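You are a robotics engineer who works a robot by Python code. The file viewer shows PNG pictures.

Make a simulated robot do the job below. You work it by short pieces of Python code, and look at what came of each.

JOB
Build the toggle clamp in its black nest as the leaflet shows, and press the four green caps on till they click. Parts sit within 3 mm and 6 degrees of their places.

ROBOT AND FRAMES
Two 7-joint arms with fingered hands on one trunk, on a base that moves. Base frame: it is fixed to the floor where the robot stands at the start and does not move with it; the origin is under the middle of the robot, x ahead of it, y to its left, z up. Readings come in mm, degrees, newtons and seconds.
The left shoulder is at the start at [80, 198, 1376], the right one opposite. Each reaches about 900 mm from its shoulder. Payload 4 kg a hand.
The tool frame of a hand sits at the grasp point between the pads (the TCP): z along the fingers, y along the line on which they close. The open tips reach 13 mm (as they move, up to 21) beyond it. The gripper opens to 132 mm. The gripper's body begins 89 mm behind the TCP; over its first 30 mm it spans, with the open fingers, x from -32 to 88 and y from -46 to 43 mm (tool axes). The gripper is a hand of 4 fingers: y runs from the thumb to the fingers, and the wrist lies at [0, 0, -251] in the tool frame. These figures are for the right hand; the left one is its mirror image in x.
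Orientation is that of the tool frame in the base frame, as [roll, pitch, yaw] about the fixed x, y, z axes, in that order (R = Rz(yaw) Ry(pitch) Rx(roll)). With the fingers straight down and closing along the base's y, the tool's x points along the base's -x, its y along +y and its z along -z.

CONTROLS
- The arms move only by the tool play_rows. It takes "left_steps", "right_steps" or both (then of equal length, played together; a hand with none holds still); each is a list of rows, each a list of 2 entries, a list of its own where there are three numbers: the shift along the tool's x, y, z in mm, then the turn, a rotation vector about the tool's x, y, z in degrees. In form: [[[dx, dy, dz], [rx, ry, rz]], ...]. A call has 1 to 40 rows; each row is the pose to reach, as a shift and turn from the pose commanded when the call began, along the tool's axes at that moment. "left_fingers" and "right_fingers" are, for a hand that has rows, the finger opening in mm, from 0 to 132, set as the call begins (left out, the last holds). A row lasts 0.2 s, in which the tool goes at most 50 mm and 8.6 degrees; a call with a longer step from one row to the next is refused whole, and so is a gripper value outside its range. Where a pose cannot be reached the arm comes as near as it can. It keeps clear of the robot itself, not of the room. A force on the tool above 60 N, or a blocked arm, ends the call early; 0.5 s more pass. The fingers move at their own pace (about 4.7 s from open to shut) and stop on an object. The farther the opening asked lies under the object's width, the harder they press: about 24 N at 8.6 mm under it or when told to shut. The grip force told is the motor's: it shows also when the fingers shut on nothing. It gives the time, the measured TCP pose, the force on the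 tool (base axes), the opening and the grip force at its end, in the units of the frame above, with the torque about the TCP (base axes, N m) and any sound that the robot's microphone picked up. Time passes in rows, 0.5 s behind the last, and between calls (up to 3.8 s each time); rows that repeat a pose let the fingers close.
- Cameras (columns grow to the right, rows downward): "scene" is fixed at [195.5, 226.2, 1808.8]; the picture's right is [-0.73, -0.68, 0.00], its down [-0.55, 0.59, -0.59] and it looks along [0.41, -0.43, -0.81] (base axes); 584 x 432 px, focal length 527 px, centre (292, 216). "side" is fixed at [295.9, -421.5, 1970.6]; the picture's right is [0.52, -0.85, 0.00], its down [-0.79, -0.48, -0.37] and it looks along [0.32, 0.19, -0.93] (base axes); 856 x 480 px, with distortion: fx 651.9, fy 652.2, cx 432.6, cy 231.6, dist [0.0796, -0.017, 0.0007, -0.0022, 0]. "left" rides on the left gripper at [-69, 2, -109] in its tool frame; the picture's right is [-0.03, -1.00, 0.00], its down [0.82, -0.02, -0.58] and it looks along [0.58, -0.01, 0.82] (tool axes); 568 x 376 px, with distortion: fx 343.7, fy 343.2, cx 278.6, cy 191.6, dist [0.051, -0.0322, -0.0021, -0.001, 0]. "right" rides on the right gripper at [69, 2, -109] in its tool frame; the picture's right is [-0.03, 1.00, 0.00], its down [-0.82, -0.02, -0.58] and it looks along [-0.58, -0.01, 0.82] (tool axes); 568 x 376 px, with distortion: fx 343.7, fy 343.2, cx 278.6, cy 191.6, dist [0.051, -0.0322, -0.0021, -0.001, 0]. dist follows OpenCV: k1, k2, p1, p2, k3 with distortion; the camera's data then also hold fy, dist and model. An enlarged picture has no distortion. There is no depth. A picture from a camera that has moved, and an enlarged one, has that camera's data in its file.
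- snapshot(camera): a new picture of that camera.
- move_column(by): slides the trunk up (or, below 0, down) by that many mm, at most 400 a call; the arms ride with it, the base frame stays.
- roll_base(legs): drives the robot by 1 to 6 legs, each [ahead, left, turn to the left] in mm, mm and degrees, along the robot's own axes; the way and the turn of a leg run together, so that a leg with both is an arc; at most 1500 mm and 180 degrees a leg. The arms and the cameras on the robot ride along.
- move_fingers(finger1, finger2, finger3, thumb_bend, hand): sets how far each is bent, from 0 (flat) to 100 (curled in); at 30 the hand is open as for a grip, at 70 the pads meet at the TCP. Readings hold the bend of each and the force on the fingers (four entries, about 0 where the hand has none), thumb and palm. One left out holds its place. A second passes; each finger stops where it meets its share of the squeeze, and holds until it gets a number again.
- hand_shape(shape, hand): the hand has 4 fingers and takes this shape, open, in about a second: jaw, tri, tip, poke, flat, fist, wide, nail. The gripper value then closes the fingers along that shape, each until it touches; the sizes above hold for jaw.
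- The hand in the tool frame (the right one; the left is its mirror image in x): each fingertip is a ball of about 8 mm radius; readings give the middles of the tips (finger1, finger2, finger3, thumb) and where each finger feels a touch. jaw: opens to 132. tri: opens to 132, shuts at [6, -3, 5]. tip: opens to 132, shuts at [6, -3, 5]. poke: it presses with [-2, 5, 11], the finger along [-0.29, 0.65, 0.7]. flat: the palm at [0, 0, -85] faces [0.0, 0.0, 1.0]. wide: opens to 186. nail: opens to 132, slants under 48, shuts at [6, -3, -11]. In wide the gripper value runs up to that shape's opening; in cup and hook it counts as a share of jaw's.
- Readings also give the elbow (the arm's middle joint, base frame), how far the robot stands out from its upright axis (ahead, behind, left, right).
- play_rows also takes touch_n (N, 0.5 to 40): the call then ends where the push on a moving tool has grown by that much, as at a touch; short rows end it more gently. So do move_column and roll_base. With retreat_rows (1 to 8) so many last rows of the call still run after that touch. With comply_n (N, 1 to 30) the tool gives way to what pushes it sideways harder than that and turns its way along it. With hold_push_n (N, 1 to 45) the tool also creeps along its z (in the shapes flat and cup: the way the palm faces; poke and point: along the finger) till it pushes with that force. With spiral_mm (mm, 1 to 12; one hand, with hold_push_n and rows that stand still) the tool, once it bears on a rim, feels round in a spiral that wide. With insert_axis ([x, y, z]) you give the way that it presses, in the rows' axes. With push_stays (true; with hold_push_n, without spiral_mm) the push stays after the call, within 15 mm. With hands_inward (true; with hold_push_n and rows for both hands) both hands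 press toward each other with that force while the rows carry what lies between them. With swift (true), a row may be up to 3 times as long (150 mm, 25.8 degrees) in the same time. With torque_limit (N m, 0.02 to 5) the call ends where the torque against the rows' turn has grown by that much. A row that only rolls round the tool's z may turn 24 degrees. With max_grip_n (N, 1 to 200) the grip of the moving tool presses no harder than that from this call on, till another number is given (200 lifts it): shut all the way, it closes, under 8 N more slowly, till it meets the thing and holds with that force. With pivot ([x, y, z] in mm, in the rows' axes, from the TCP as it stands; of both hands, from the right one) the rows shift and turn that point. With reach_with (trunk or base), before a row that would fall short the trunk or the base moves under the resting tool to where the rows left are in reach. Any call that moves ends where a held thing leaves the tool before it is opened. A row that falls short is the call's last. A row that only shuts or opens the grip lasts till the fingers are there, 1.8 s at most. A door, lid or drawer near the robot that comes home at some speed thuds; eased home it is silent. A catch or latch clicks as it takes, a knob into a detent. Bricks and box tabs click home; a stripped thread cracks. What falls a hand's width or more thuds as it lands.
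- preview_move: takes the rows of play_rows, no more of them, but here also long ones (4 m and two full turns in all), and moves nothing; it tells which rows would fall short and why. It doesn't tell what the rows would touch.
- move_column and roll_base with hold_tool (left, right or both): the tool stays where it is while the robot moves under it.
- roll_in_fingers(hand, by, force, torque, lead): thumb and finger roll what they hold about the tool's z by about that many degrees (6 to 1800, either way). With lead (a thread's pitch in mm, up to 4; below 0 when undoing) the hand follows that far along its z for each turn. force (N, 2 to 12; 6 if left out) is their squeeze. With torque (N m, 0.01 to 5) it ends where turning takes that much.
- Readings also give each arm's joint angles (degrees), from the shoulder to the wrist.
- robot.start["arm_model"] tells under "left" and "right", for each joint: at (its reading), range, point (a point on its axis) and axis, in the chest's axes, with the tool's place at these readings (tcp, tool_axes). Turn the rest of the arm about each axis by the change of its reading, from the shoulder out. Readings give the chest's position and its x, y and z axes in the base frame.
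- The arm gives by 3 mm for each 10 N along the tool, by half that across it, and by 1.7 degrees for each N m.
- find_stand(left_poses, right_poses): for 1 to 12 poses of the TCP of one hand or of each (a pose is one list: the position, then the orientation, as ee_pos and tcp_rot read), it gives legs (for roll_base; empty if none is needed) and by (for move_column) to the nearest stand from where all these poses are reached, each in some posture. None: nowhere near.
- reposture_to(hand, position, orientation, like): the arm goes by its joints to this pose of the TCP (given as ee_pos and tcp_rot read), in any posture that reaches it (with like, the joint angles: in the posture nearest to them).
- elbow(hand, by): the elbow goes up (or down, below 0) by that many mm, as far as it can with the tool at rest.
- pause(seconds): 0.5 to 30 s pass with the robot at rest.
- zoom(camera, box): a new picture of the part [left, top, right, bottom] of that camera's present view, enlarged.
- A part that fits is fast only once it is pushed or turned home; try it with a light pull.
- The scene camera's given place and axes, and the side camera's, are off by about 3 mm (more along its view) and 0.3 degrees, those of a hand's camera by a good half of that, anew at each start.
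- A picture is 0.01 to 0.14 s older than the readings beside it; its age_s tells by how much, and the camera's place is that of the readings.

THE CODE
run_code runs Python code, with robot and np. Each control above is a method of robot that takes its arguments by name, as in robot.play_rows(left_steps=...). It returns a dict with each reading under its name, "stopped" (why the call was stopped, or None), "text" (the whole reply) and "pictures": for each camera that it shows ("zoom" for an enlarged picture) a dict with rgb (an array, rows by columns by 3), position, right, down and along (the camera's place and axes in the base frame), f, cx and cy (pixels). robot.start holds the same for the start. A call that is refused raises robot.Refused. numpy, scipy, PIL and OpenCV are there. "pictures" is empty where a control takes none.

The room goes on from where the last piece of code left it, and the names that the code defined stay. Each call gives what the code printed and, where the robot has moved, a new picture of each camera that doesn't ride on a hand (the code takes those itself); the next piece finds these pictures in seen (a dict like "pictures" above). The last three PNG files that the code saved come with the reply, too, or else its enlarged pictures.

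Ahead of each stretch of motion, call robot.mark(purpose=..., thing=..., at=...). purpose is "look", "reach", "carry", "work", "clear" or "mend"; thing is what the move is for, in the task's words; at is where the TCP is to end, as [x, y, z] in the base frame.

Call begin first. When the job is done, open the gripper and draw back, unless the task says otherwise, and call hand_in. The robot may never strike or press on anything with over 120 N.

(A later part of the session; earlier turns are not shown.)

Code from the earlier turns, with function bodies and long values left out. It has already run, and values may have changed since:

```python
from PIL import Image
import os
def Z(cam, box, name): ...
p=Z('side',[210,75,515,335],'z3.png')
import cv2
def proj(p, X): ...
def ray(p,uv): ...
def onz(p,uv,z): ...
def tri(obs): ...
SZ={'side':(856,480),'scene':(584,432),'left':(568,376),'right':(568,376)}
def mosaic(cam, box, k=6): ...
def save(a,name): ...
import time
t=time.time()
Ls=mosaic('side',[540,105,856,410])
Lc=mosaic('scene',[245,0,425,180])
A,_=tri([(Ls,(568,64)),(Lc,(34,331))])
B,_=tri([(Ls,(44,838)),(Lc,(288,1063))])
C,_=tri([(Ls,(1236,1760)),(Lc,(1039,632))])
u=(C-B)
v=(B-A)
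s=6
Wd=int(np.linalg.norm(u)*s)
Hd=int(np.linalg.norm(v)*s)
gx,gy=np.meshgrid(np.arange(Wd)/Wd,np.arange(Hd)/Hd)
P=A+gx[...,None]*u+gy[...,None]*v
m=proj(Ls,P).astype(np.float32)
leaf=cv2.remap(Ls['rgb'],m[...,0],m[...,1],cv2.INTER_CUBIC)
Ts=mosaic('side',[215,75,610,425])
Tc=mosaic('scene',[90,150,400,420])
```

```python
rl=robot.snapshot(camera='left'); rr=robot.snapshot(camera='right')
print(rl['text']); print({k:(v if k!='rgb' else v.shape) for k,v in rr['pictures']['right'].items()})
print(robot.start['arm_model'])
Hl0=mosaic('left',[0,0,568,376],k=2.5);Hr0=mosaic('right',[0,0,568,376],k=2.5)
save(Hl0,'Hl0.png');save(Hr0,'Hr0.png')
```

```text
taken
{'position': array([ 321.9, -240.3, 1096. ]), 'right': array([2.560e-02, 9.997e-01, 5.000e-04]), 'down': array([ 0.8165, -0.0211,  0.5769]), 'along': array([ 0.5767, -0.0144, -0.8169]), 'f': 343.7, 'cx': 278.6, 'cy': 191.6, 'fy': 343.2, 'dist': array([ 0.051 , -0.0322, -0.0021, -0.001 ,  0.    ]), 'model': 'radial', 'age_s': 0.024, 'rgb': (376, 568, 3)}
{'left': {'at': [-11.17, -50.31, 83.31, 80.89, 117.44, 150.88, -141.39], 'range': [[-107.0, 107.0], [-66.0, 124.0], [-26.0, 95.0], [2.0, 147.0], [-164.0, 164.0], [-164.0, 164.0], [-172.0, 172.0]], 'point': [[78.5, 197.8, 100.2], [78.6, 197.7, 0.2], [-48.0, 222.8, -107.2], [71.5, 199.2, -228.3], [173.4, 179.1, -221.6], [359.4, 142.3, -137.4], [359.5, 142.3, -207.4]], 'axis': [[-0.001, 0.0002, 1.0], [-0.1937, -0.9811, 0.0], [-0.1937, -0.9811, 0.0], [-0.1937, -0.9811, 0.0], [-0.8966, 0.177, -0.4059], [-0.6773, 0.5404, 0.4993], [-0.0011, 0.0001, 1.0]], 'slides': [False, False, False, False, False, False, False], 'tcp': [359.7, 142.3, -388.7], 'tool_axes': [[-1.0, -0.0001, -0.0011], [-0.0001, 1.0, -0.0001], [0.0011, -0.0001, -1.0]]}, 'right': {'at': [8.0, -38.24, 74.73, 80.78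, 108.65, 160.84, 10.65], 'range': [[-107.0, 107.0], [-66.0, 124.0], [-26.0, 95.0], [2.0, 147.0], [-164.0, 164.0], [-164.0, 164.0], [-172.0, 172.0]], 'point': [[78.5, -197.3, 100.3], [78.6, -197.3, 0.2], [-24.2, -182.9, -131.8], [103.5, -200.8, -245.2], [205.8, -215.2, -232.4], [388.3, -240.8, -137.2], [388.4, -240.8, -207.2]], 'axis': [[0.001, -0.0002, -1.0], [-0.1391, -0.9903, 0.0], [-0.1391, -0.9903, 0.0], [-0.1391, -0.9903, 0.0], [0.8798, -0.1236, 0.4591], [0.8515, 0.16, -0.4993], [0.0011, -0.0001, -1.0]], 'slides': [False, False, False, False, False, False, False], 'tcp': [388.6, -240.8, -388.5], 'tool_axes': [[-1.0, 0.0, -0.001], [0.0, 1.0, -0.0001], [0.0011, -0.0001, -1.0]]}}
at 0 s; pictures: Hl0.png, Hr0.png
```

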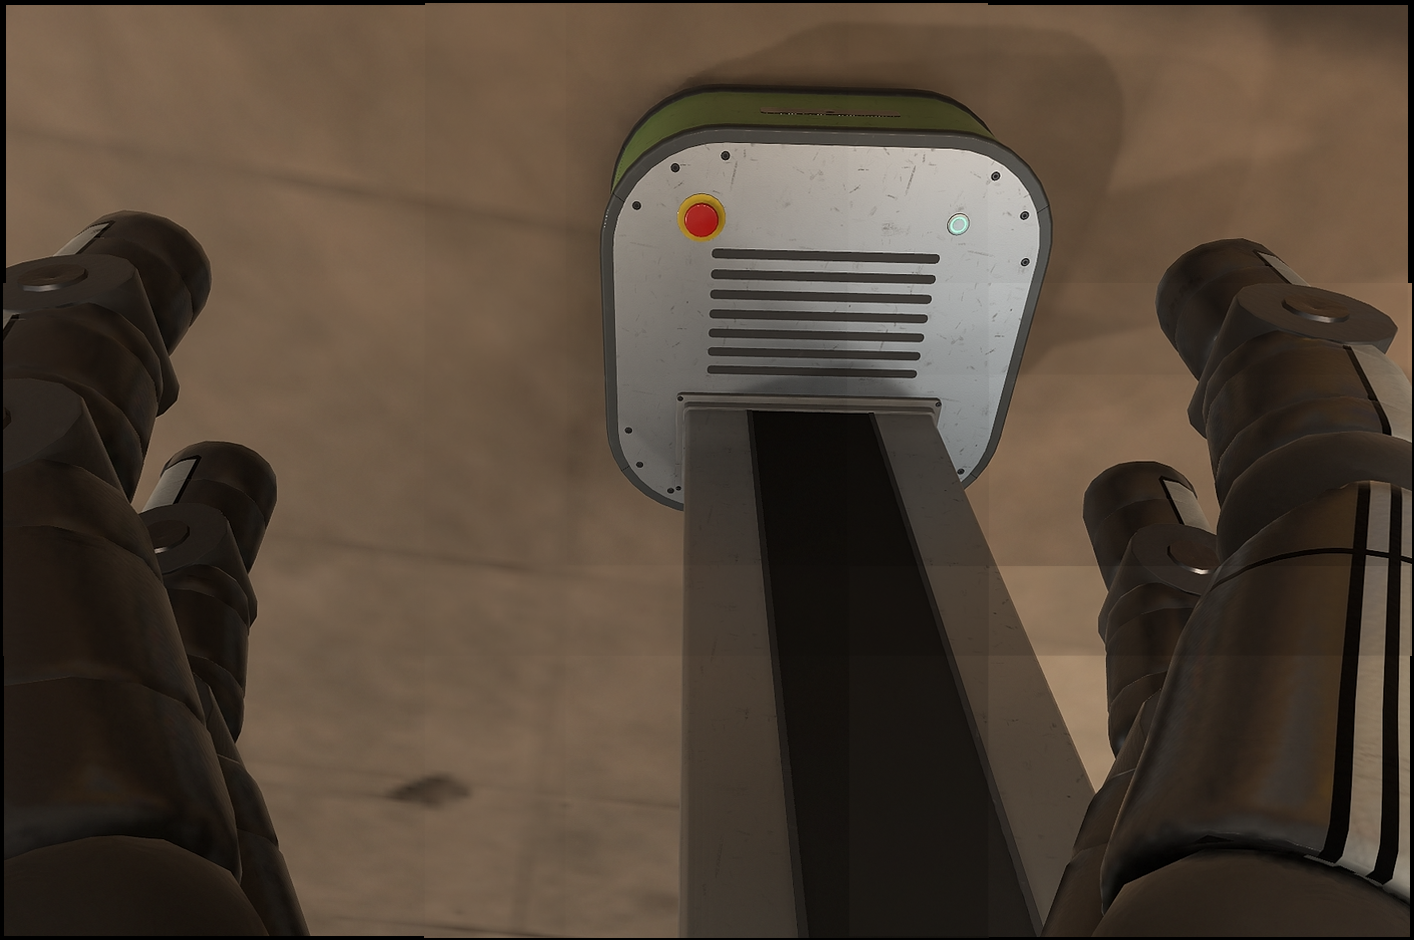

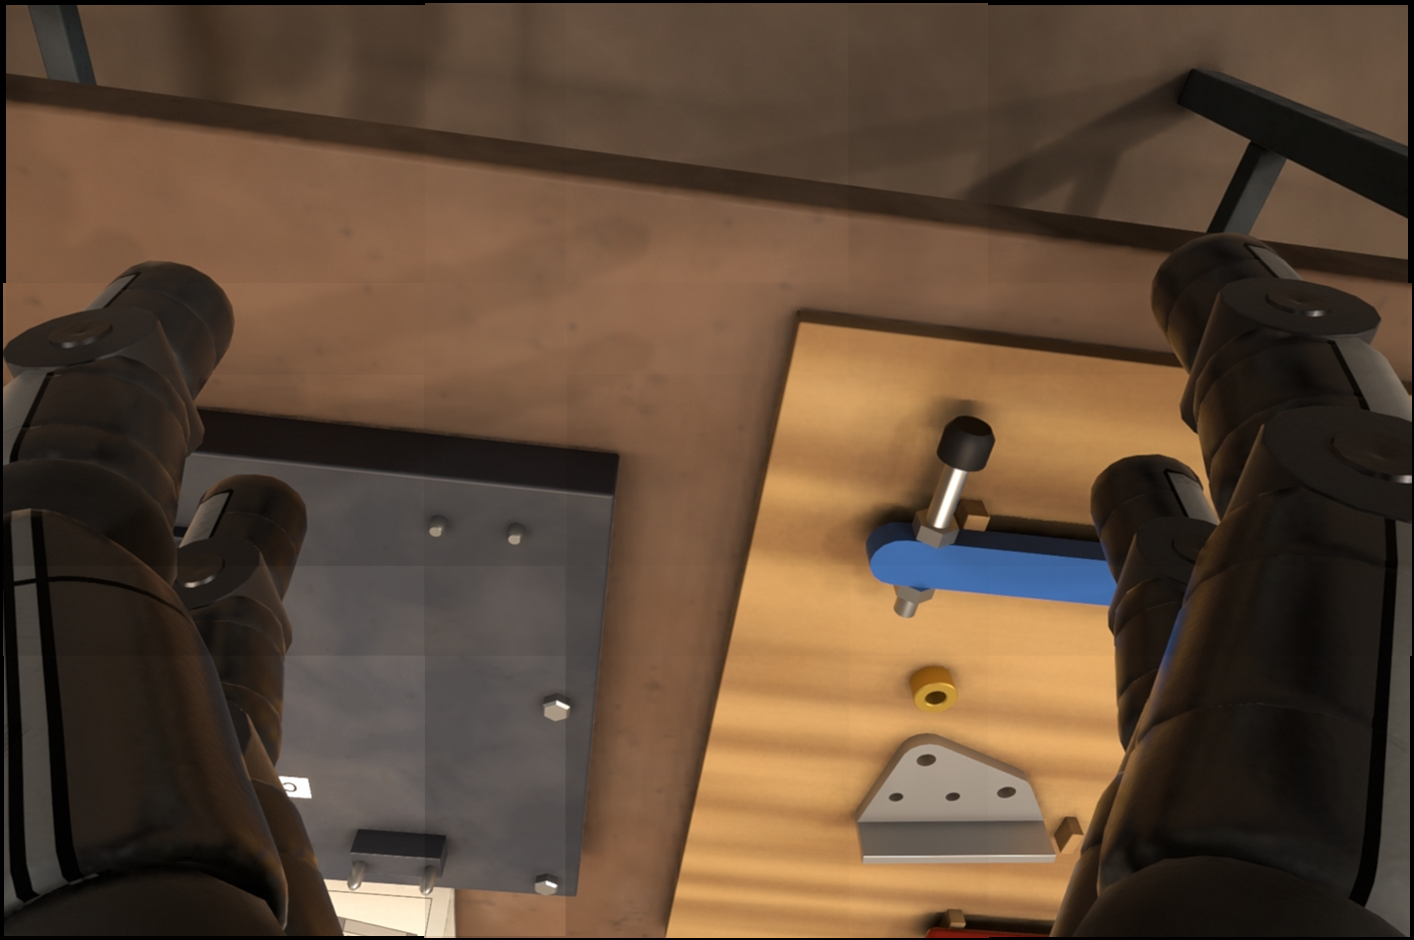

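```python
from scipy.spatial.transform import Rotation as Rot
from scipy.optimize import least_squares
Hr0f=mosaic('right',[100,100,460,376],k=6)
ks=2363/2044
F={ # name: (Ts displayed, Tc, Hr0)
'trayFL':((742,46),(34,769),None),'trayFR':((1507,613),(930,247),None),'trayNR':(None,(1577,942),(800,322)),
'hHole':((724,122),(147,767),None),'hPin':((871,212),(336,627),None),
'cap1':((582,358),(373,961),None),'cap2':((838,464),(595,736),None),'cap3':((326,472),(412,1250),None),'cap4':((674,762),(887,938),None),
'l1':((511,650),(693,1094),None),'l2':((591,744),(830,1028),None),
'tB':((921,696),(871,714),(1006,792)),'t2':((982,722),(916,666),(952,797)),'t1':((1043,758),(969,621),(896,797)),'tA':((978,804),(1001,684),(926,760)),
's1':((421,826),(879,1208),None),'s2':((915,907),(1099,751),(935,697)),
'aHole':((539,887),(994,1081),None),'aPin':((620,924),(1085,966),None),
'bA':((264,582),(587,1252),None),'bB':((296,699),(746,1234),None),
'd1':((1154,1365),(1608,617),(515,538)),'d2':((1215,1416),(1663,578),(436,531)),
'n1':((1281,1138),(1411,481),(556,711)),'n2':((1518,863),(1192,261),(546,887)),'n3':((1931,1179),(1537,51),None),'n4':((1699,1475),(1763,250),None),
'p1':((1601,986),(1336,203),None),'p2':((1676,1043),(1401,164),None),
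'cNL':((1047,1350),(1573,708),(614,495)),'cFL':((1510,815),(1140,264),(577,895)),'cFR':((1987,1180),(1540,24),None),
'lab1':((1667,1169),(1492,221),None),'lab2':((1643,1199),(1515,243),(311,797)),'lab3':((1836,1301),(1626,137),None),'lab4':((1811,1331),(1649,158),None)}
F['lab2']=(F['lab2'][0],F['lab2'][1],(309,778)); F['lab1']=(F['lab1'][0],F['lab1'][1],(311,797))
def corr(p,c):
    R=np.array([p['right'],p['down'],p['along']]).T
    u_,_,vt=np.linalg.svd(R);R=u_@vt
    q=dict(p);q['position']=np.array(p['position'])+R@np.array(c[:3])
    R2=R@Rot.from_rotvec(np.radians(c[3:6])).as_matrix()
    q['right'],q['down'],q['along']=R2.T
    return q
cams=[Ts,Tc,Hr0];names=list(F)
def uvs(n):
    a,b,c=F[n]
    return [None if a is None else (np.array(a)+.5)*ks-.5,b,c]
X0=np.array([tri([(cams[i],u) for i,u in enumerate(uvs(n)) if u is not None])[0] for n in names])
lev=[['trayFL','trayFR','trayNR'],['cap1','cap2','cap3','cap4'],['s1','s2'],['n1','n2','n3','n4'],['cNL','cFL','cFR','lab1','lab2','lab3','lab4'],['tA','tB','t1','t2'],['l1','l2'],['bA','bB'],['d1','d2']]
def res(x):
    cs=[corr(cams[i],x[6*i:6*i+6]) for i in range(3)];X=x[18:].reshape(-1,3);r=[]
    for j,n in enumerate(names):
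        for i,u in enumerate(uvs(n)):
            if u is not None:r+=list((proj(cs[i],X[j])-u)/0.8)
    r+=list(x[:12]/np.array([3,3,5,.3,.3,.3]*2))+list(x[12:18]/np.array([1.7,1.7,2.5,.17,.17,.17]))
    for g in lev:
        z=X[[names.index(n) for n in g],2];r+=list((z-z.mean())/0.2)
    return np.array(r)
s=least_squares(res,np.r_[np.zeros(18),X0.ravel()])
np.set_printoptions(precision=2,suppress=True,linewidth=150)
print(s.x[:18].reshape(3,6),np.sqrt(np.mean(s.fun**2)))
PT={n:s.x[18:].reshape(-1,3)[j] for j,n in enumerate(names)}
for n in names:print(n,PT[n])
CS,CC,CR=s.x[:18].reshape(3,6)
```

```text
[[-0.42 -0.05 -1.95 -0.22  0.01  0.01]
 [ 2.21 -1.9   0.79  0.1  -0.23  0.04]
 [ 0.81 -0.09  1.2  -0.02 -0.01  0.06]] 0.4519674025045469
trayFL [873.44 107.75 846.58]
trayFR [ 815.42 -267.84  846.58]
trayNR [ 439.46 -208.91  846.57]
hHole [829.58  83.69 869.78]
hPin [818.36   8.49 884.28]
cap1 [719.91  74.7  862.37]
cap2 [732.5  -30.77 862.32]
cap3 [631.91 127.57 862.42]
cap4 [602.83 -46.56 862.47]
l1 [611.13  31.75 853.96]
l2 [595.87 -14.14 853.99]
tB [ 673.3  -104.74  853.89]
t2 [ 676.12 -128.99  853.92]
t1 [ 675.78 -154.93  853.88]
tA [ 648.75 -144.53  853.87]
s1 [537.8   17.85 857.48]
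s2 [ 603.19 -147.43  857.38]
aHole [538.51 -34.31 867.35]
aPin [536.11 -74.44 893.16]
bA [571.99  97.27 909.47]
bB [542.04  61.39 909.43]
d1 [ 506.13 -304.14  868.24]
d2 [ 502.18 -330.04  868.32]
n1 [ 594.99 -300.67  867.77]
n2 [ 723.65 -320.73  867.67]
n3 [ 696.8  -494.26  867.7 ]
n4 [ 567.93 -474.22  867.69]
p1 [ 692.35 -367.81  886.45]
p2 [ 687.34 -398.98  886.91]
cNL [ 493.13 -270.3   862.64]
cFL [ 739.98 -308.82  862.73]
cFR [ 708.18 -510.75  862.71]
lab1 [ 655.02 -417.14  862.94]
lab2 [ 641.61 -414.89  862.84]
lab3 [ 644.29 -486.39  862.83]
lab4 [ 630.86 -483.96  862.84]
at 0 s; pictures: 108_zoom.png, 109_zoom.png, 110_zoom.png
```

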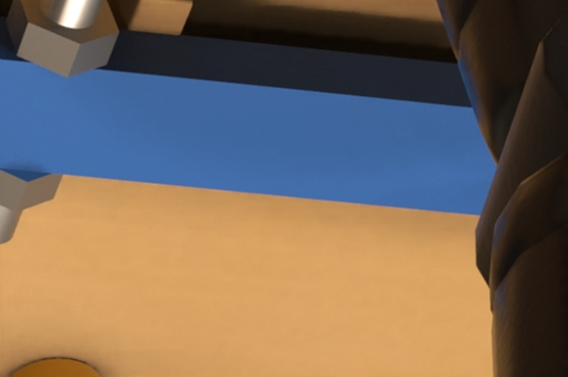

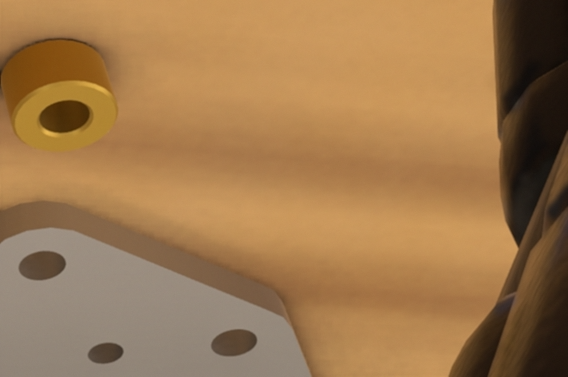

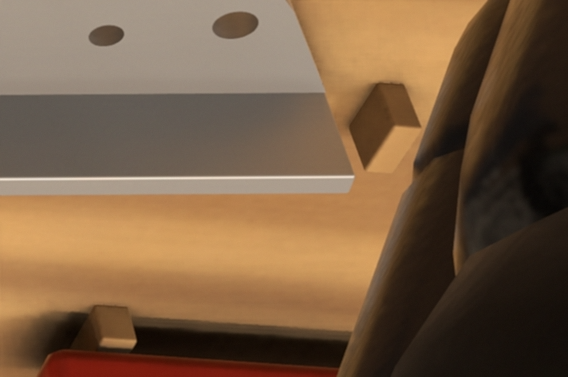

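```python
TsC=corr(Ts,CS);TcC=corr(Tc,CC);Hr0C=corr(Hr0f,CR)
def ortho(p,c,size,s=8,yaw=0,grid=10,marks=()):
    # picture: right = -y', up = +x' (frame turned by yaw), centre c (x,y,z)
    w,h=size;W=int(w*s);H=int(h*s)
    a=np.radians(yaw);ex=np.array([np.cos(a),np.sin(a),0]);ey=np.array([-np.sin(a),np.cos(a),0])
    gx,gy=np.meshgrid((np.arange(W)-W/2)/s,(np.arange(H)-H/2)/s)
    P=np.array(c,float)-gx[...,None]*ey-gy[...,None]*ex
    m=proj(p,P).astype(np.float32)
    im=cv2.remap(p['rgb'],m[...,0],m[...,1],cv2.INTER_CUBIC)
    if grid:
        for i in range(-20,21):
            for j in range(-20,21):
                cv2.drawMarker(im,(int(W/2+i*grid*s),int(H/2+j*grid*s)),(0,255,255) if (i or j) else (255,0,255),cv2.MARKER_CROSS,5 if (i or j) else 11,1)
    return im
def hcat(ims):
    H=max(i.shape[0] for i in ims);return np.hstack([np.pad(i,((0,H-i.shape[0]),(0,4),(0,0))) for i in ims])
def vcat(ims):
    W=max(i.shape[1] for i in ims);return np.vstack([np.pad(i,((0,4),(0,W-i.shape[1]),(0,0))) for i in ims])
def crop(p,X,r,k=1):
    u=proj(p,X);M=np.array([[k,0,k*(r-u[0])],[0,k,k*(r-u[1])]]);return cv2.warpAffine(p['rgb'],M,(int(2*r*k),int(2*r*k)),flags=cv2.INTER_CUBIC)
def ang(v):return np.degrees(np.arctan2(v[1],v[0]))
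print('nest yaw',ang(PT['n2']-PT['n1']),ang(PT['n3']-PT['n4']),ang(PT['n2']-PT['n3'])-90,ang(PT['n1']-PT['n4'])-90)
for a,b in [('bA','bB'),('tA','tB'),('t1','t2'),('t1','tB'),('t1','tA'),('d1','d2'),('l1','l2'),('aHole','aPin'),('hHole','hPin')]:
    v=PT[b]-PT[a];print(a,b,np.linalg.norm(v[:2]),ang(v))
save(vcat([hcat([ortho(TsC,[545,80,876],(110,100),6,yaw=-12),crop(TsC,[545,80,876],190,2)]),
 hcat([ortho(TsC,[675,-130,853.9],(110,90),6,yaw=-2),ortho(TsC,[603,0,854],(120,60),6)]),
 ortho(TcC,[520,-100,867.3],(200,110),6,yaw=-10),ortho(TcC,[805,-30,869.8],(260,70),5,yaw=-8.5)]),'o.png')
```

```text
nest yaw -8.861283467712372 -8.839371567114751 -8.794176876361888 -8.860681154951934
bA bB 46.740516425885495 -129.84783982887285
tA tB 46.75072941528626 58.33368375905113
t1 t2 25.94390234891892 89.23875442289697
t1 tB 50.253099281654045 92.83397531418012
t1 tA 28.959715376402187 158.95139767206234
d1 d2 26.20372119451066 -98.66430473607547
l1 l2 48.36040360402485 -108.39881893788547
aHole aPin 40.20251583248895 -93.41450139751636
hHole hPin 76.04074459612434 -98.48736921717867
at 0 s; pictures: none, as the robot has not moved
```

View /workdir/runs/start0/o.png

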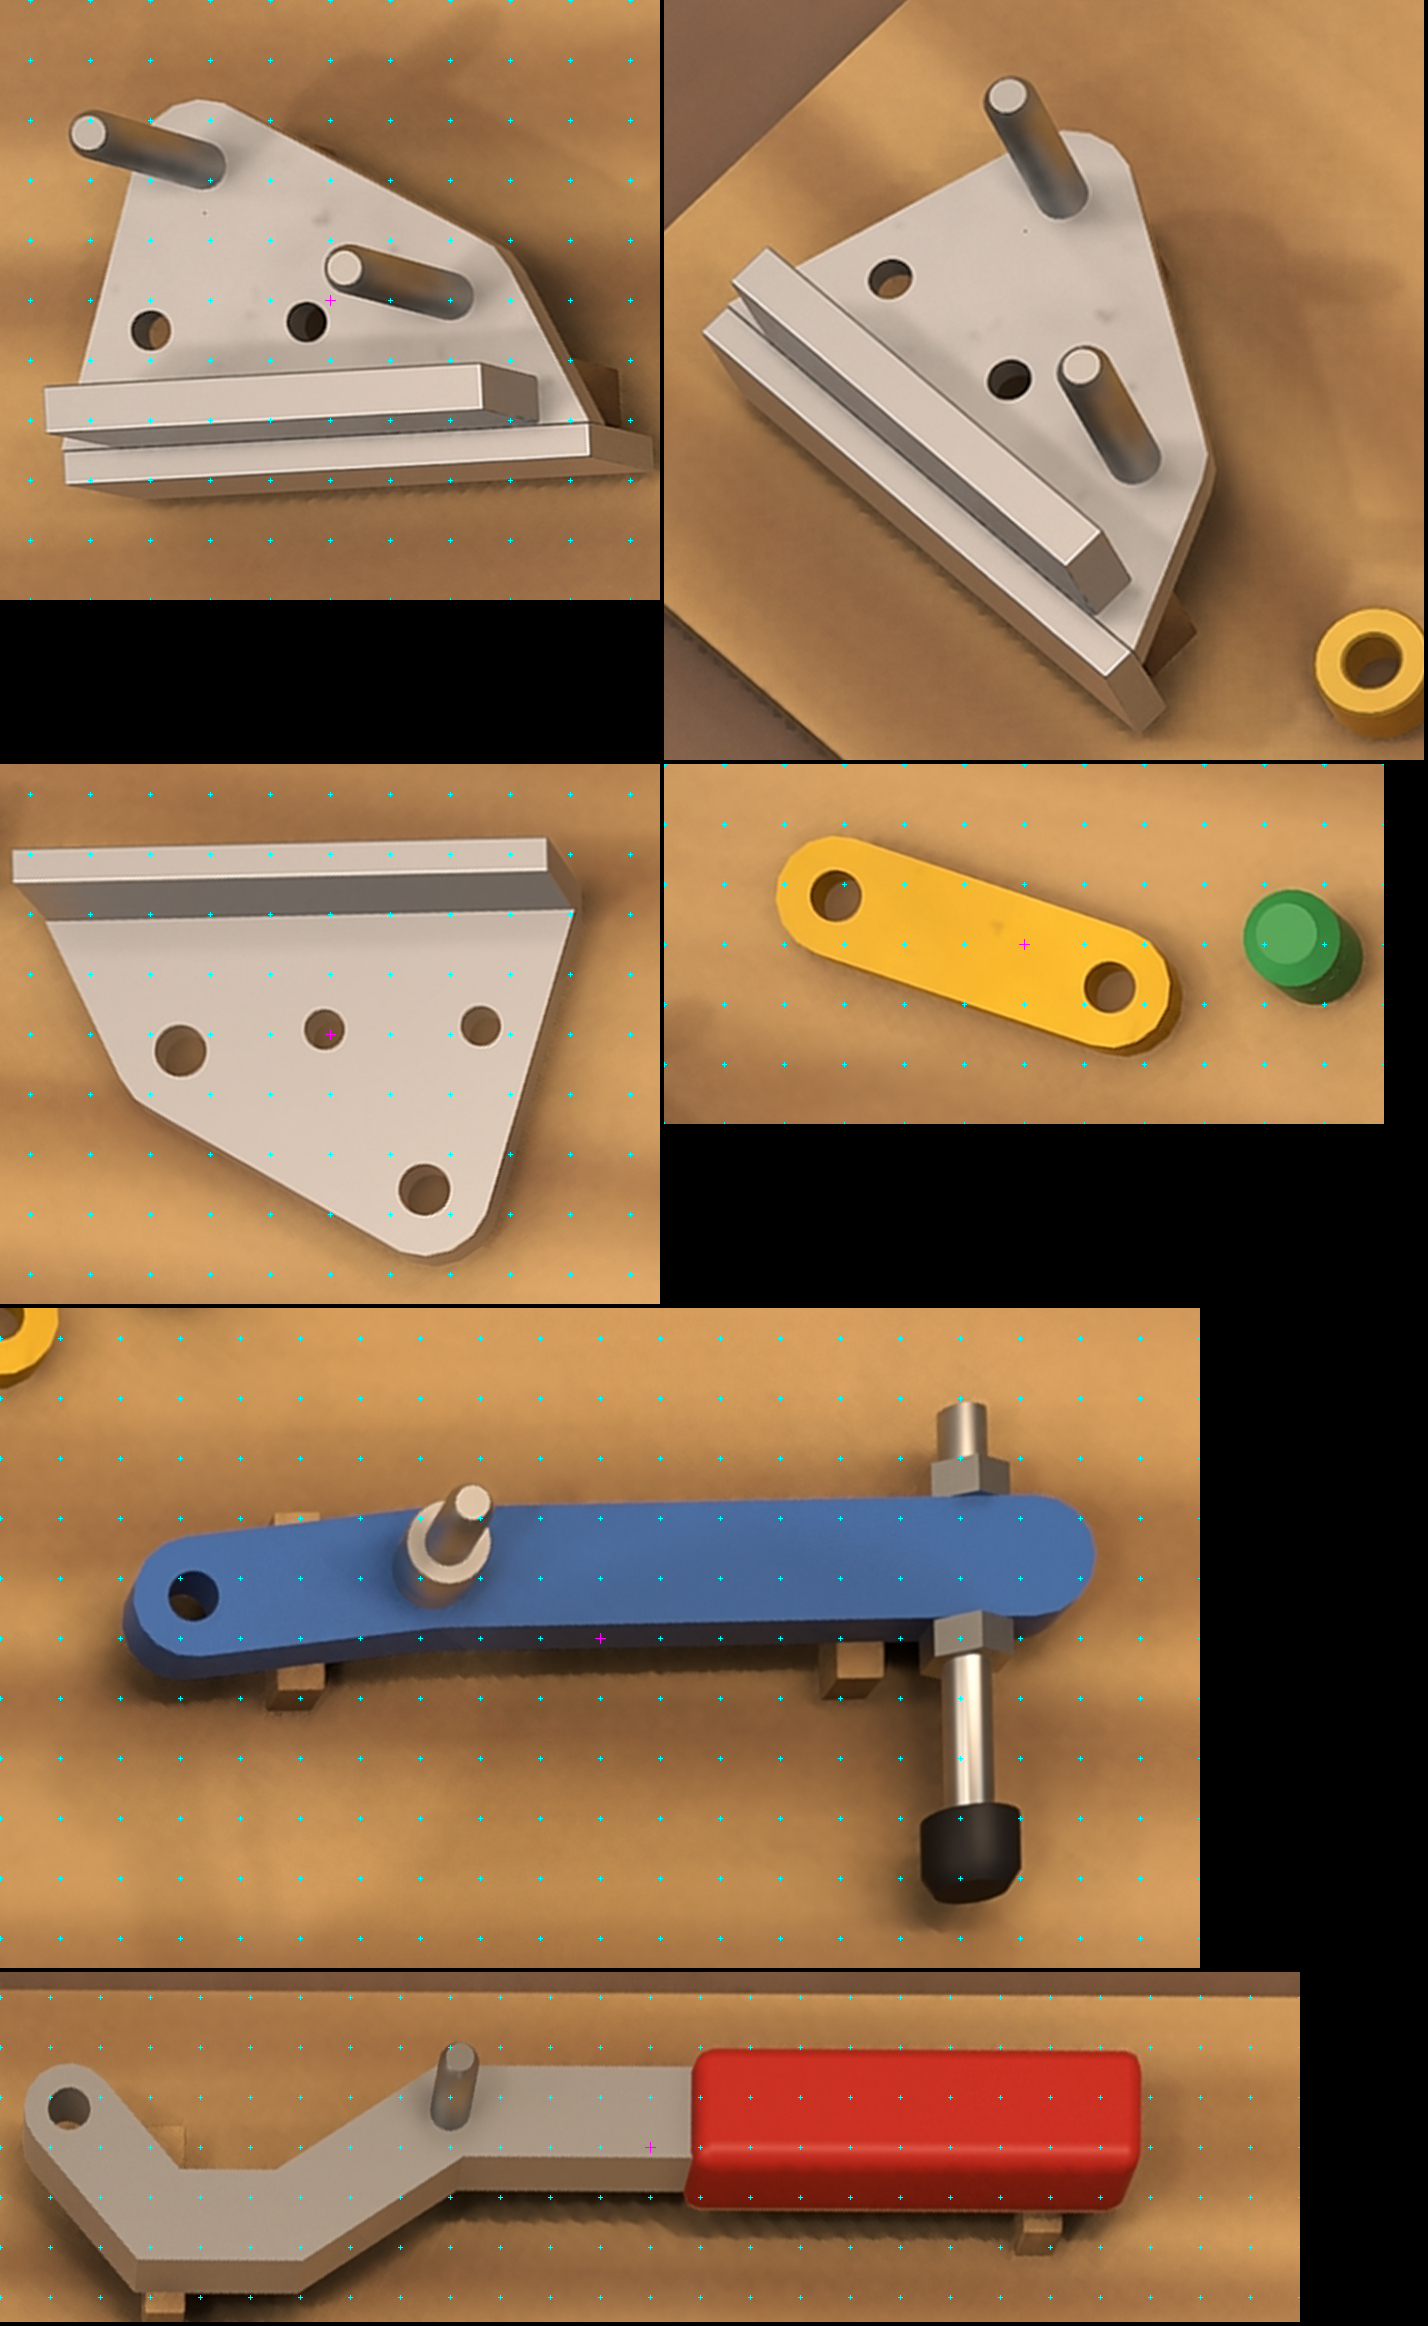

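```python
AM=robot.start['arm_model']['right']
def fk(q,pts=False):
    R=np.eye(3);t=np.zeros(3);P=[]
    for i in range(7):
        p=np.array(AM['point'][i]);P.append(R@p+t)
        Ri=Rot.from_rotvec(np.array(AM['axis'][i])/np.linalg.norm(AM['axis'][i])*np.radians(q[i]-AM['at'][i])).as_matrix()
        t=t+R@(p-Ri@p);R=R@Ri
    o=(R@np.array(AM['tcp'])+t,R@np.array(AM['tool_axes']).T)
    return o+(np.array(P),) if pts else o
def Rdown(psi):return Rot.from_euler('xyz',[180,0,psi],degrees=True).as_matrix()
def Rz(a):return Rot.from_euler('z',a,degrees=True).as_matrix()
def ik(p,R,q0,base=(0,0,0),col=0):
    B=Rz(base[2]);pc=B.T@(np.array(p)-[base[0],base[1],1376.8+col]);Rc=B.T@R
    lo=np.array(AM['range'])[:,0].copy();hi=np.array(AM['range'])[:,1].copy();lo[6]=-400;hi[6]=400
    def f(q):
        a,b=fk(q);return np.r_[a-pc,300*Rot.from_matrix(b@Rc.T).as_rotvec(),0.02*(q-q0)]
    s=least_squares(f,np.clip(q0,lo+.1,hi-.1),bounds=(lo,hi));return s.x,np.linalg.norm(s.fun[:6])
q0=np.array(AM['at'])
for base,col in [((110,-50,32),-60)]:
    for n,p in [('base',(530,85,890)),('s1',(538,18,861)),('arm',(528,-130,868)),('handle',(815,-14,870)),('handleUp',(815,-14,960)),('cap1',(720,75,861)),('cap3',(632,128,861)),('top',(697,-127,868)),('B',(502,-354,880)),('Bup',(502,-354,980)),('armN',(520,-415,880)),('handleN',(600,-370,890))]:
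        q,e=ik(p,Rdown(180),q0,base,col);P=fk(q,True)[2];print(n,q.round(0),round(e,1),'elbow z',P[3,2]+1377+col)
print(fk(q0+[0,0,0,0,0,0,10])[1][:,0])
S0=robot.start['pictures']['side']
print('table corner',onz(corr(S0,CS),(122,157),843),onz(corr(S0,CS),(485,476),843))
NY=-8.84
N0=np.array([PT['d1'][0],PT['d1'][1],862.75])
def N(x,y,z=0):return N0+Rz(NY)@np.array([x,y,z],float)
def toN(P):return Rz(NY).T@(np.array(P)-N0)
for n in ['d2','n1','n2','n3','n4','p1','p2','cNL']:print(n,toN(PT[n]))
print('peg',toN(tri([(TsC,(np.array([1506,1473])+.5)*ks-.5),(TcC,(1751,366))])[0]))
save(vcat([hcat([ortho(TsC,N(31,-110,6),(50,60),8,yaw=NY),ortho(TsC,N(194,-50,13),(60,40),8,yaw=NY),crop(TcC,N(45,-110,10),50,4)])]),'o2.png')
```

```text
base [-14. -15.  46.  87. 106. 164.  62.] 0.0 elbow z 1029.7831215403403
s1 [ -5. -24.  47.  91. 118. 151.  65.] 0.0 elbow z 1022.5967745775106
arm [ 22. -42.  52. 102. 119. 149.  40.] 0.0 elbow z 1033.4395253695225
handle [ 15.  33.  24.  42. 138. 122.  65.] 0.0 elbow z 1113.5084521685585
handleUp [ 15.  33.  31.  46. 123. 143.  50.] 0.0 elbow z 1137.7792080157033
cap1 [  2.  17.  33.  53. 133. 130.  73.] 0.0 elbow z 1076.2904725837516
cap3 [ -9.   6.  38.  63. 128. 137.  79.] 0.0 elbow z 1055.6011885855264
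top [ 25.  -6.  48.  68. 124. 142.  41.] 0.0 elbow z 1048.6948664725815
B [ 71. -43.  66.  88. 122. 145.  -7.] 0.0 elbow z 1054.512281222174
Bup [ 71. -55.  95.  79. 106. 164. -23.] 3.1 elbow z 1115.468643421927
armN [ 77. -31.  66.  75. 123. 144. -12.] 0.0 elbow z 1057.1282584851335
handleN [ 63. -22.  63.  70. 121. 147.  -1.] 0.0 elbow z 1059.7343929649955
[-0.98  0.17 -0.  ]
table corner [498.63 398.77 843.  ] [ 361.09 -480.29  843.  ]
d2 [  0.08 -26.2    5.57]
n1 [87.27 17.08  5.02]
n2 [217.49  17.03   4.92]
n3 [ 217.63 -158.56    4.95]
n4 [  87.21 -158.56    4.94]
p1 [193.79 -34.29  23.7 ]
p2 [193.64 -65.87  24.16]
cNL [-18.04  31.44  -0.11]
peg [  45.16 -110.55   14.25]
at 0 s; pictures: o2.png
```

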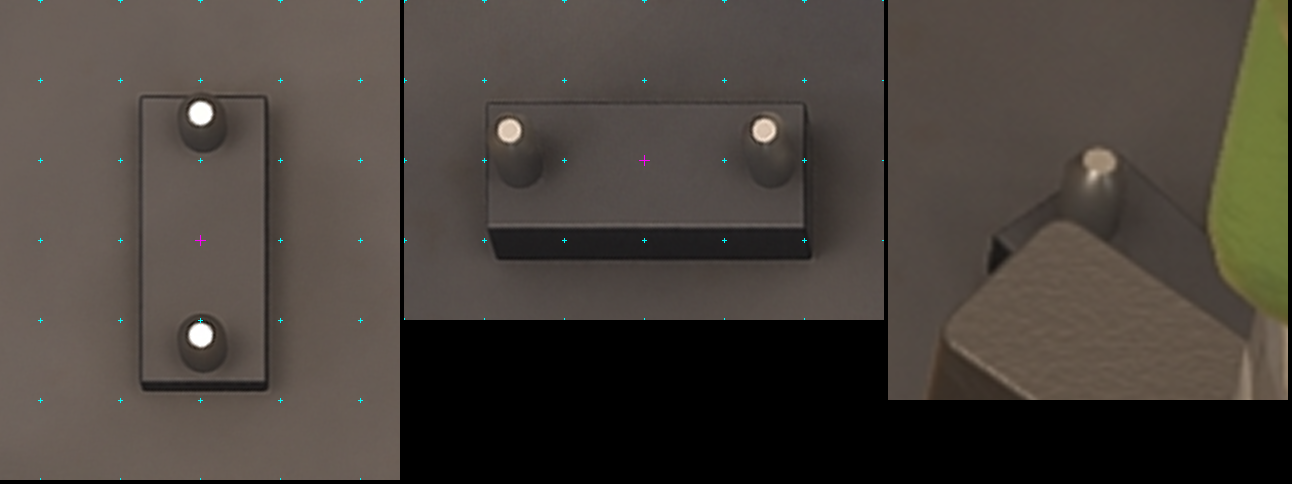

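```python
poses=[('base',(530,85,890),261),('baseUp',(530,85,945),261),('handle',(815,-14,870),261),('handleUp',(815,-14,940),261),('cap1',(720,75,861),200),('B',(502,-354,880),171),('Bup',(502,-354,950),171),('baseN',(485,-320,945),261),('armN',(520,-415,880),261),('handleN',(600,-370,890),351),('handleNup',(600,-370,935),351)]
rng=np.array(AM['range'])
for sh,hd,col in [((270,-220),30,0),((260,-200),30,0),((260,-180),30,0),((250,-200),30,-30)]:
    b=np.array(sh)-(Rz(hd)@[78.5,-197.3,0])[:2];print(sh,hd,col,b)
    for n,p,psi in poses:
        qq=q0.copy();qq[6]=200-psi
        q,e=ik(p,Rdown(psi),qq,(b[0],b[1],hd),col);print('   ',n,q.round(0),round(e,1))
```

```text
(270, -220) 30 0 [103.37 -88.38]
    base [-20.  -8.  42.  73. 130. 135.   8.] 0.0
    baseUp [-20.  -7.  45.  78. 114. 154.  -7.] 0.0
    handle [  9.  50.   5.  28. 150.  98.  -0.] 0.1
    handleUp [  9.  42.  18.  36. 141. 117. -10.] 0.0
    cap1 [ -3.  29.  21.  40. 145. 109.  68.] 0.0
    B [ 60. -42.  56.  89. 133. 129.  22.] 0.0
    Bup [ 60. -47.  69.  91. 121. 147.  10.] 0.0
    baseN [ 55. -52.  64.  99. 122. 146. -74.] 0.0
    armN [ 68. -32.  57.  79. 133. 130. -76.] 0.0
    handleN [  54.  -22.   54.   72.  131.  132. -154.] 0.0
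    handleNup [  54.  -24.   61.   73.  123.  143. -162.] 0.0
(260, -200) 30 0 [ 93.37 -68.38]
    base [-17. -10.  43.  74. 129. 135.   5.] 0.0
    baseUp [-17.  -9.  46.  79. 114. 155. -11.] 0.0
    handle [ 11.  52.   3.  26. 150.  97.  -2.] 0.1
    handleUp [ 11.  43.  17.  35. 141. 117. -11.] 0.0
    cap1 [ -1.  28.  21.  41. 145. 110.  65.] 0.0
    B [ 63. -38.  56.  85. 133. 130.  20.] 0.0
    Bup [ 63. -44.  69.  86. 121. 147.   7.] 0.0
    baseN [ 58. -49.  66.  94. 122. 146. -77.] 0.0
    armN [ 70. -28.  56.  75. 133. 129. -77.] 0.0
    handleN [  57.  -18.   53.   69.  132.  132. -156.] 0.0
    handleNup [  57.  -19.   60.   69.  124.  142. -163.] 0.0
(260, -180) 30 0 [ 93.37 -48.38]
    base [-14. -14.  44.  77. 129. 136.   2.] 0.0
    baseUp [-14. -13.  47.  81. 113. 156. -14.] 0.0
    handle [ 13.  47.   7.  29. 149. 100.  -5.] 0.1
    handleUp [ 13.  40.  19.  37. 140. 118. -14.] 0.0
    cap1 [  1.  25.  24.  43. 144. 112.  63.] 0.0
    B [ 66. -36.  57.  83. 133. 130.  16.] 0.0
    Bup [ 66. -41.  70.  83. 121. 146.   5.] 0.0
    baseN [ 62. -47.  68.  91. 122. 145. -81.] 0.0
    armN [ 72. -25.  56.  72. 134. 129. -80.] 0.0
    handleN [  59.  -16.   52.   67.  132.  131. -158.] 0.0
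    handleNup [  59.  -17.   60.   67.  125.  142. -165.] 0.0
(250, -200) 30 -30 [ 83.37 -68.38]
    base [-16.  -9.  44.  76. 123. 144.  -3.] 0.0
    baseUp [-16. -10.  53.  75. 106. 164. -20.] 0.0
    handle [ 12.  52.   5.  27. 148. 102.  -5.] 0.1
    handleUp [ 12.  46.  17.  34. 139. 121. -14.] 0.1
    cap1 [ -0.  29.  23.  42. 142. 115.  62.] 0.0
    B [ 61. -38.  61.  85. 128. 137.  15.] 0.0
    Bup [ 61. -45.  78.  81. 116. 152.   4.] 0.0
    baseN [ 57. -51.  75.  90. 116. 152. -82.] 0.0
    armN [ 69. -28.  60.  74. 129. 136. -81.] 0.0
    handleN [  56.  -17.   57.   68.  127.  138. -160.] 0.0
    handleNup [  56.  -19.   66.   66.  119.  149. -168.] 0.0
at 0 s; pictures: none, as the robot has not moved
```

```python
LOG=[];ST={}
def upd(r,show=True):
    if 'right_ee_pos' in r:
        ST['p']=np.array(r['right_ee_pos'],float);ST['R']=Rot.from_euler('xyz',r['right_tcp_rot'],degrees=True).as_matrix();ST['r']=r;LOG.append(r)
    if show:
        keep=[l for l in r['text'].split('\n') if not l.startswith(('left_','chest','stands','robot x','right_elbow','trunk travel'))]
        print(' | '.join(keep).replace('right_',''))
    return r
robot.mark(purpose='reach',thing='grey base plate with two pins',at=[528,93,892])
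r=upd(robot.roll_base(legs=[[70,-125,40]]))
print(r['robot x, y, heading'],r['left_ee_pos'],r['chest position'])
H1=mosaic('right',[60,0,510,376],k=3);H1['tp']=ST['p'].copy();H1['tR']=ST['R'].copy()
save(H1,'H1.png')
```

```text
time: 2.2 | ee_pos: [561.7, -27.3, 987.1] | tcp_rot: [179.9, -0.2, -140.2] | contact_force: [-0.1, -0.2, 0.7] | torque: [-0.01, -0.01, 0.0] | finger_gap: 132.0 | grasp_force: 0.1 | shape: jaw | bend: [30.0, 30.0, 30.0, 30.0] | finger forces: [0.1, 0.0, 0.0, 0.0, 0.1, 0.0] | fingertips: [[18.3, 73.9, 5.6], [-18.1, 72.9, 5.0], [-18.0, -74.2, 5.0], [17.6, -73.3, 5.2]] | joint angles: [8.0, -38.3, 75.0, 80.6, 108.5, 160.9, 10.6]
[104.5, -91.9, 39.8] [294.4, 249.6, 986.8] [107.9, -91.2, 1376.5]
at 2 s; pictures: scene, side, H1.png
```

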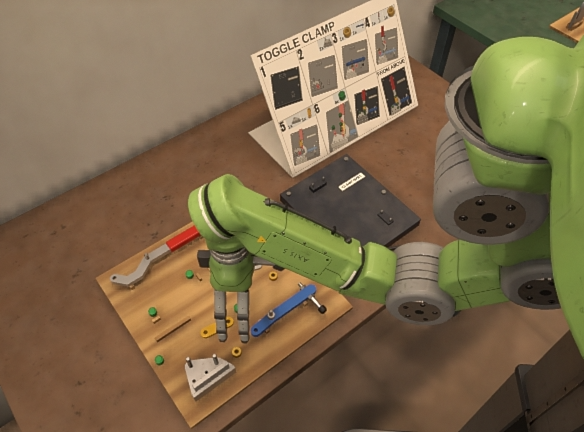

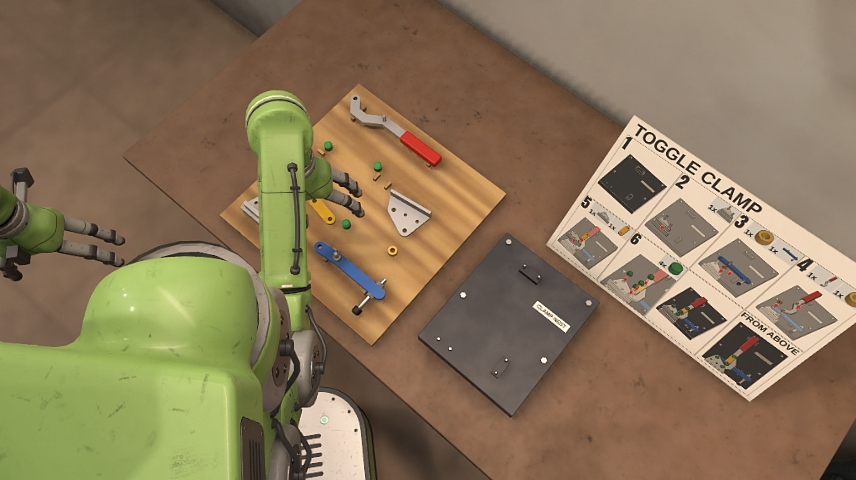

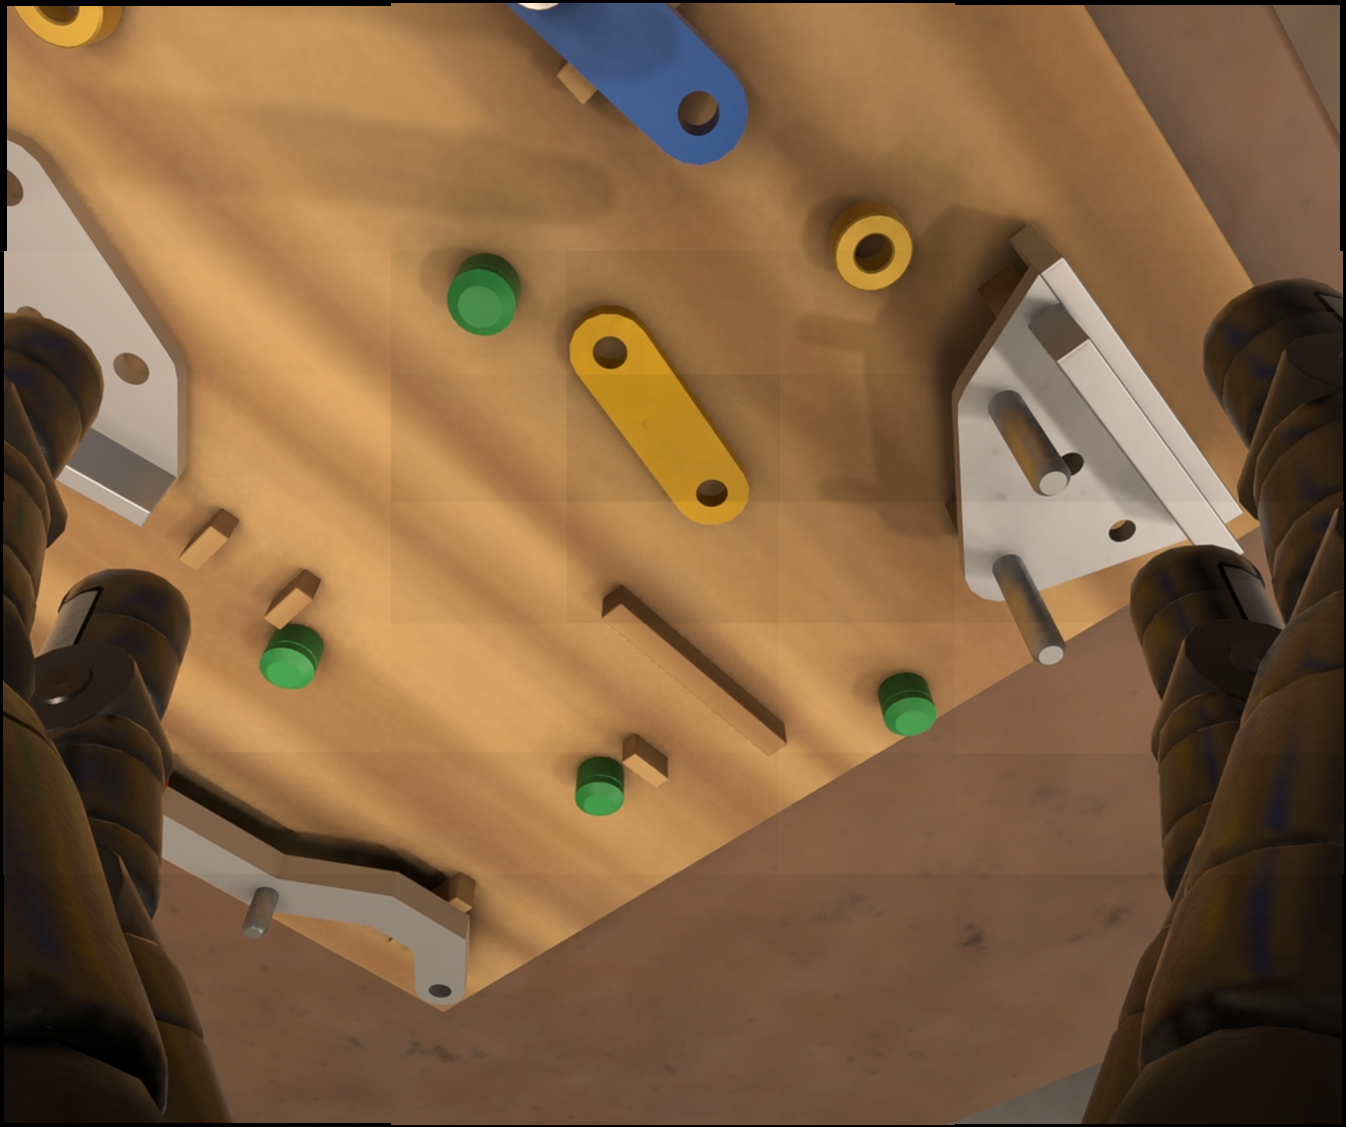

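```python
from scipy.ndimage import map_coordinates, gaussian_filter1d
def samp(p,P):
    m=proj(p,P).astype(np.float32)
    return cv2.remap(p['rgb'],m[...,0],m[...,1],cv2.INTER_CUBIC).astype(np.float32)
def fitc(p,X,r,search=2.0,arc=None,Rm=None):
    # circle of radius r in the plane through X (normal: z of Rm); returns centre, radius, inlier share
    Rm=np.eye(3) if Rm is None else Rm
    X=np.array(X,float);th=np.radians(np.arange(0,360,4) if arc is None else np.arange(arc[0],arc[1],3))
    D2=np.c_[np.cos(th),np.sin(th)];D=D2@Rm[:,:2].T
    s=10;h=r+search+1.5;g=np.arange(-h,h,1/s);gx,gy=np.meshgrid(g,g,indexing='ij')
    im=cv2.GaussianBlur(np.sqrt(np.maximum(samp(p,X+gx[...,None]*Rm[:,0]+gy[...,None]*Rm[:,1]),0)),(0,0),1.3)
    Gx,Gy=np.gradient(im,axis=(0,1))
    o=np.arange(-search,search+.01,0.15);ox,oy=np.meshgrid(o,o,indexing='ij')
    ii=np.round((ox[...,None]+r*D2[:,0]+h)*s).astype(int);jj=np.round((oy[...,None]+r*D2[:,1]+h)*s).astype(int)
    sc=np.sqrt(np.linalg.norm(Gx[ii,jj]*D2[:,0,None]+Gy[ii,jj]*D2[:,1,None],axis=-1)).mean(-1)
    k=np.unravel_index(sc.argmax(),sc.shape);c=np.array([ox[k],oy[k]]);rr=r
    for it in range(2):
        t=np.arange(-0.9,0.9,0.03)
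        pr=samp(p,X+Rm[:,:2]@c+(rr+t)[None,:,None]*D[:,None,:])
        gr=np.linalg.norm(gaussian_filter1d(pr,3,axis=1,order=1),axis=-1)*(np.abs(t)<0.4)
        e=rr+t[gr.argmax(1)];Q=c+e[:,None]*D2
        f=least_squares(lambda v:np.r_[np.linalg.norm(Q-v[:2],axis=1)-v[2],[(v[2]-r)*(0.3 if arc is None else 1)]*(1 if arc is None else 40)],np.r_[c,rr],loss='cauchy',f_scale=0.06)
        c=f.x[:2];rr=f.x[2]
    return X+Rm[:,:2]@c,rr,float(np.mean(np.abs(f.fun[:len(th)])<0.12))
def showc(p,X,r,lab='',px=110):
    s=px/(2*r+7);im=ortho(p,X,(px/s+1e-6,px/s+1e-6),s,grid=0)
    for a in np.radians(np.arange(0,360,20)):
        im[int(round(px/2+r*s*np.sin(a))),int(round(px/2+r*s*np.cos(a)))]=(255,0,0)
    cv2.putText(im,lab,(1,10),0,0.35,(0,255,255),1);return im
RAD={'hHole':4.3,'hPin':2.8,'cap1':5,'cap2':5,'cap3':5,'cap4':5,'l1':4.3,'l2':4.3,'tB':4.3,'tA':4.3,'t1':3.3,'t2':3.3,'s1':4.9,'s2':4.9,'aHole':4.3,'aPin':2.8,'bA':2.8,'bB':2.8,'b1':3.3,'b2':3.3,'d1':2.1,'d2':2.1,'p1':1.5,'p2':1.5,'g1':1.5,'g2':1.5}
by=ang(PT['bB']-PT['bA'])-ang([-24,-40]);print('base yaw',by)
PT['b1']=PT['bA']+Rz(by)@[-27,10,-36];PT['b2']=PT['bA']+Rz(by)@[-27,-16,-36];PT['g1']=N(44.8,-110.3,14.2);PT['g2']=N(17.2,-110.3,14.2)
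H1f=mosaic('right',[60,0,510,350],k=6);H1f['tp']=ST['p'].copy()
Hr0f['tp']=np.array(robot.start['right_ee_pos'])
Tc1=mosaic('scene',[90,150,425,420])
PIC={'Ts':('side',Ts),'Tc':('scene',Tc),'Tc1':('scene',Tc1),'H0':('right',Hr0f),'H1':('right',H1f)}
CAL={'side':CS,'scene':CC,'right':CR};PN={}
def cam(id):
    c,p=PIC[id];q=corr(p,CAL[c])
    if id in PN:q=noise(q,PN[id])
    return q
def noise(q,n):
    q=dict(q);R=Rot.from_rotvec(np.radians(n[3:])).as_matrix()
    q['position']=q['tp']+n[:3]+R@(q['position']-q['tp'])
    for k in ('right','down','along'):q[k]=R@q[k]
    return q
OBS={}
def meas(id,ns,search=2.0,minq=0.6):
    q=cam(id);ims=[]
    for n in ns:
        X,rr,ql=fitc(q,PT[n],RAD[n],search)
        ok=ql>=minq
        if ok:OBS[(id,n)]=(proj(q,X),0.35 if PIC[id][0]!='right' else 0.8)
        ims.append(showc(q,X,rr,f'{n} {rr:.2f} {ql:.2f}'+('' if ok else ' X')))
    return ims
def sheet(ims,n=12):return vcat([hcat(ims[i:i+n]) for i in range(0,len(ims),n)])
ims=meas('Ts',list(RAD))+meas('Tc',[n for n in RAD if n not in('b2','g1','g2','p1','p2')])+meas('Tc1',['b1','b2','g1','g2','d1','d2'])+meas('H0',['d1','d2','s2','tA','tB','t1','t2'])+meas('H1',['aHole','s1','cap1','cap2','cap3','cap4','l1','l2','bA','bB','b1','hHole','tB'],3.5)
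save(sheet(ims),'fit.png')
```

```text
base yaw -8.884083296799332
at 2 s; pictures: fit.png
```

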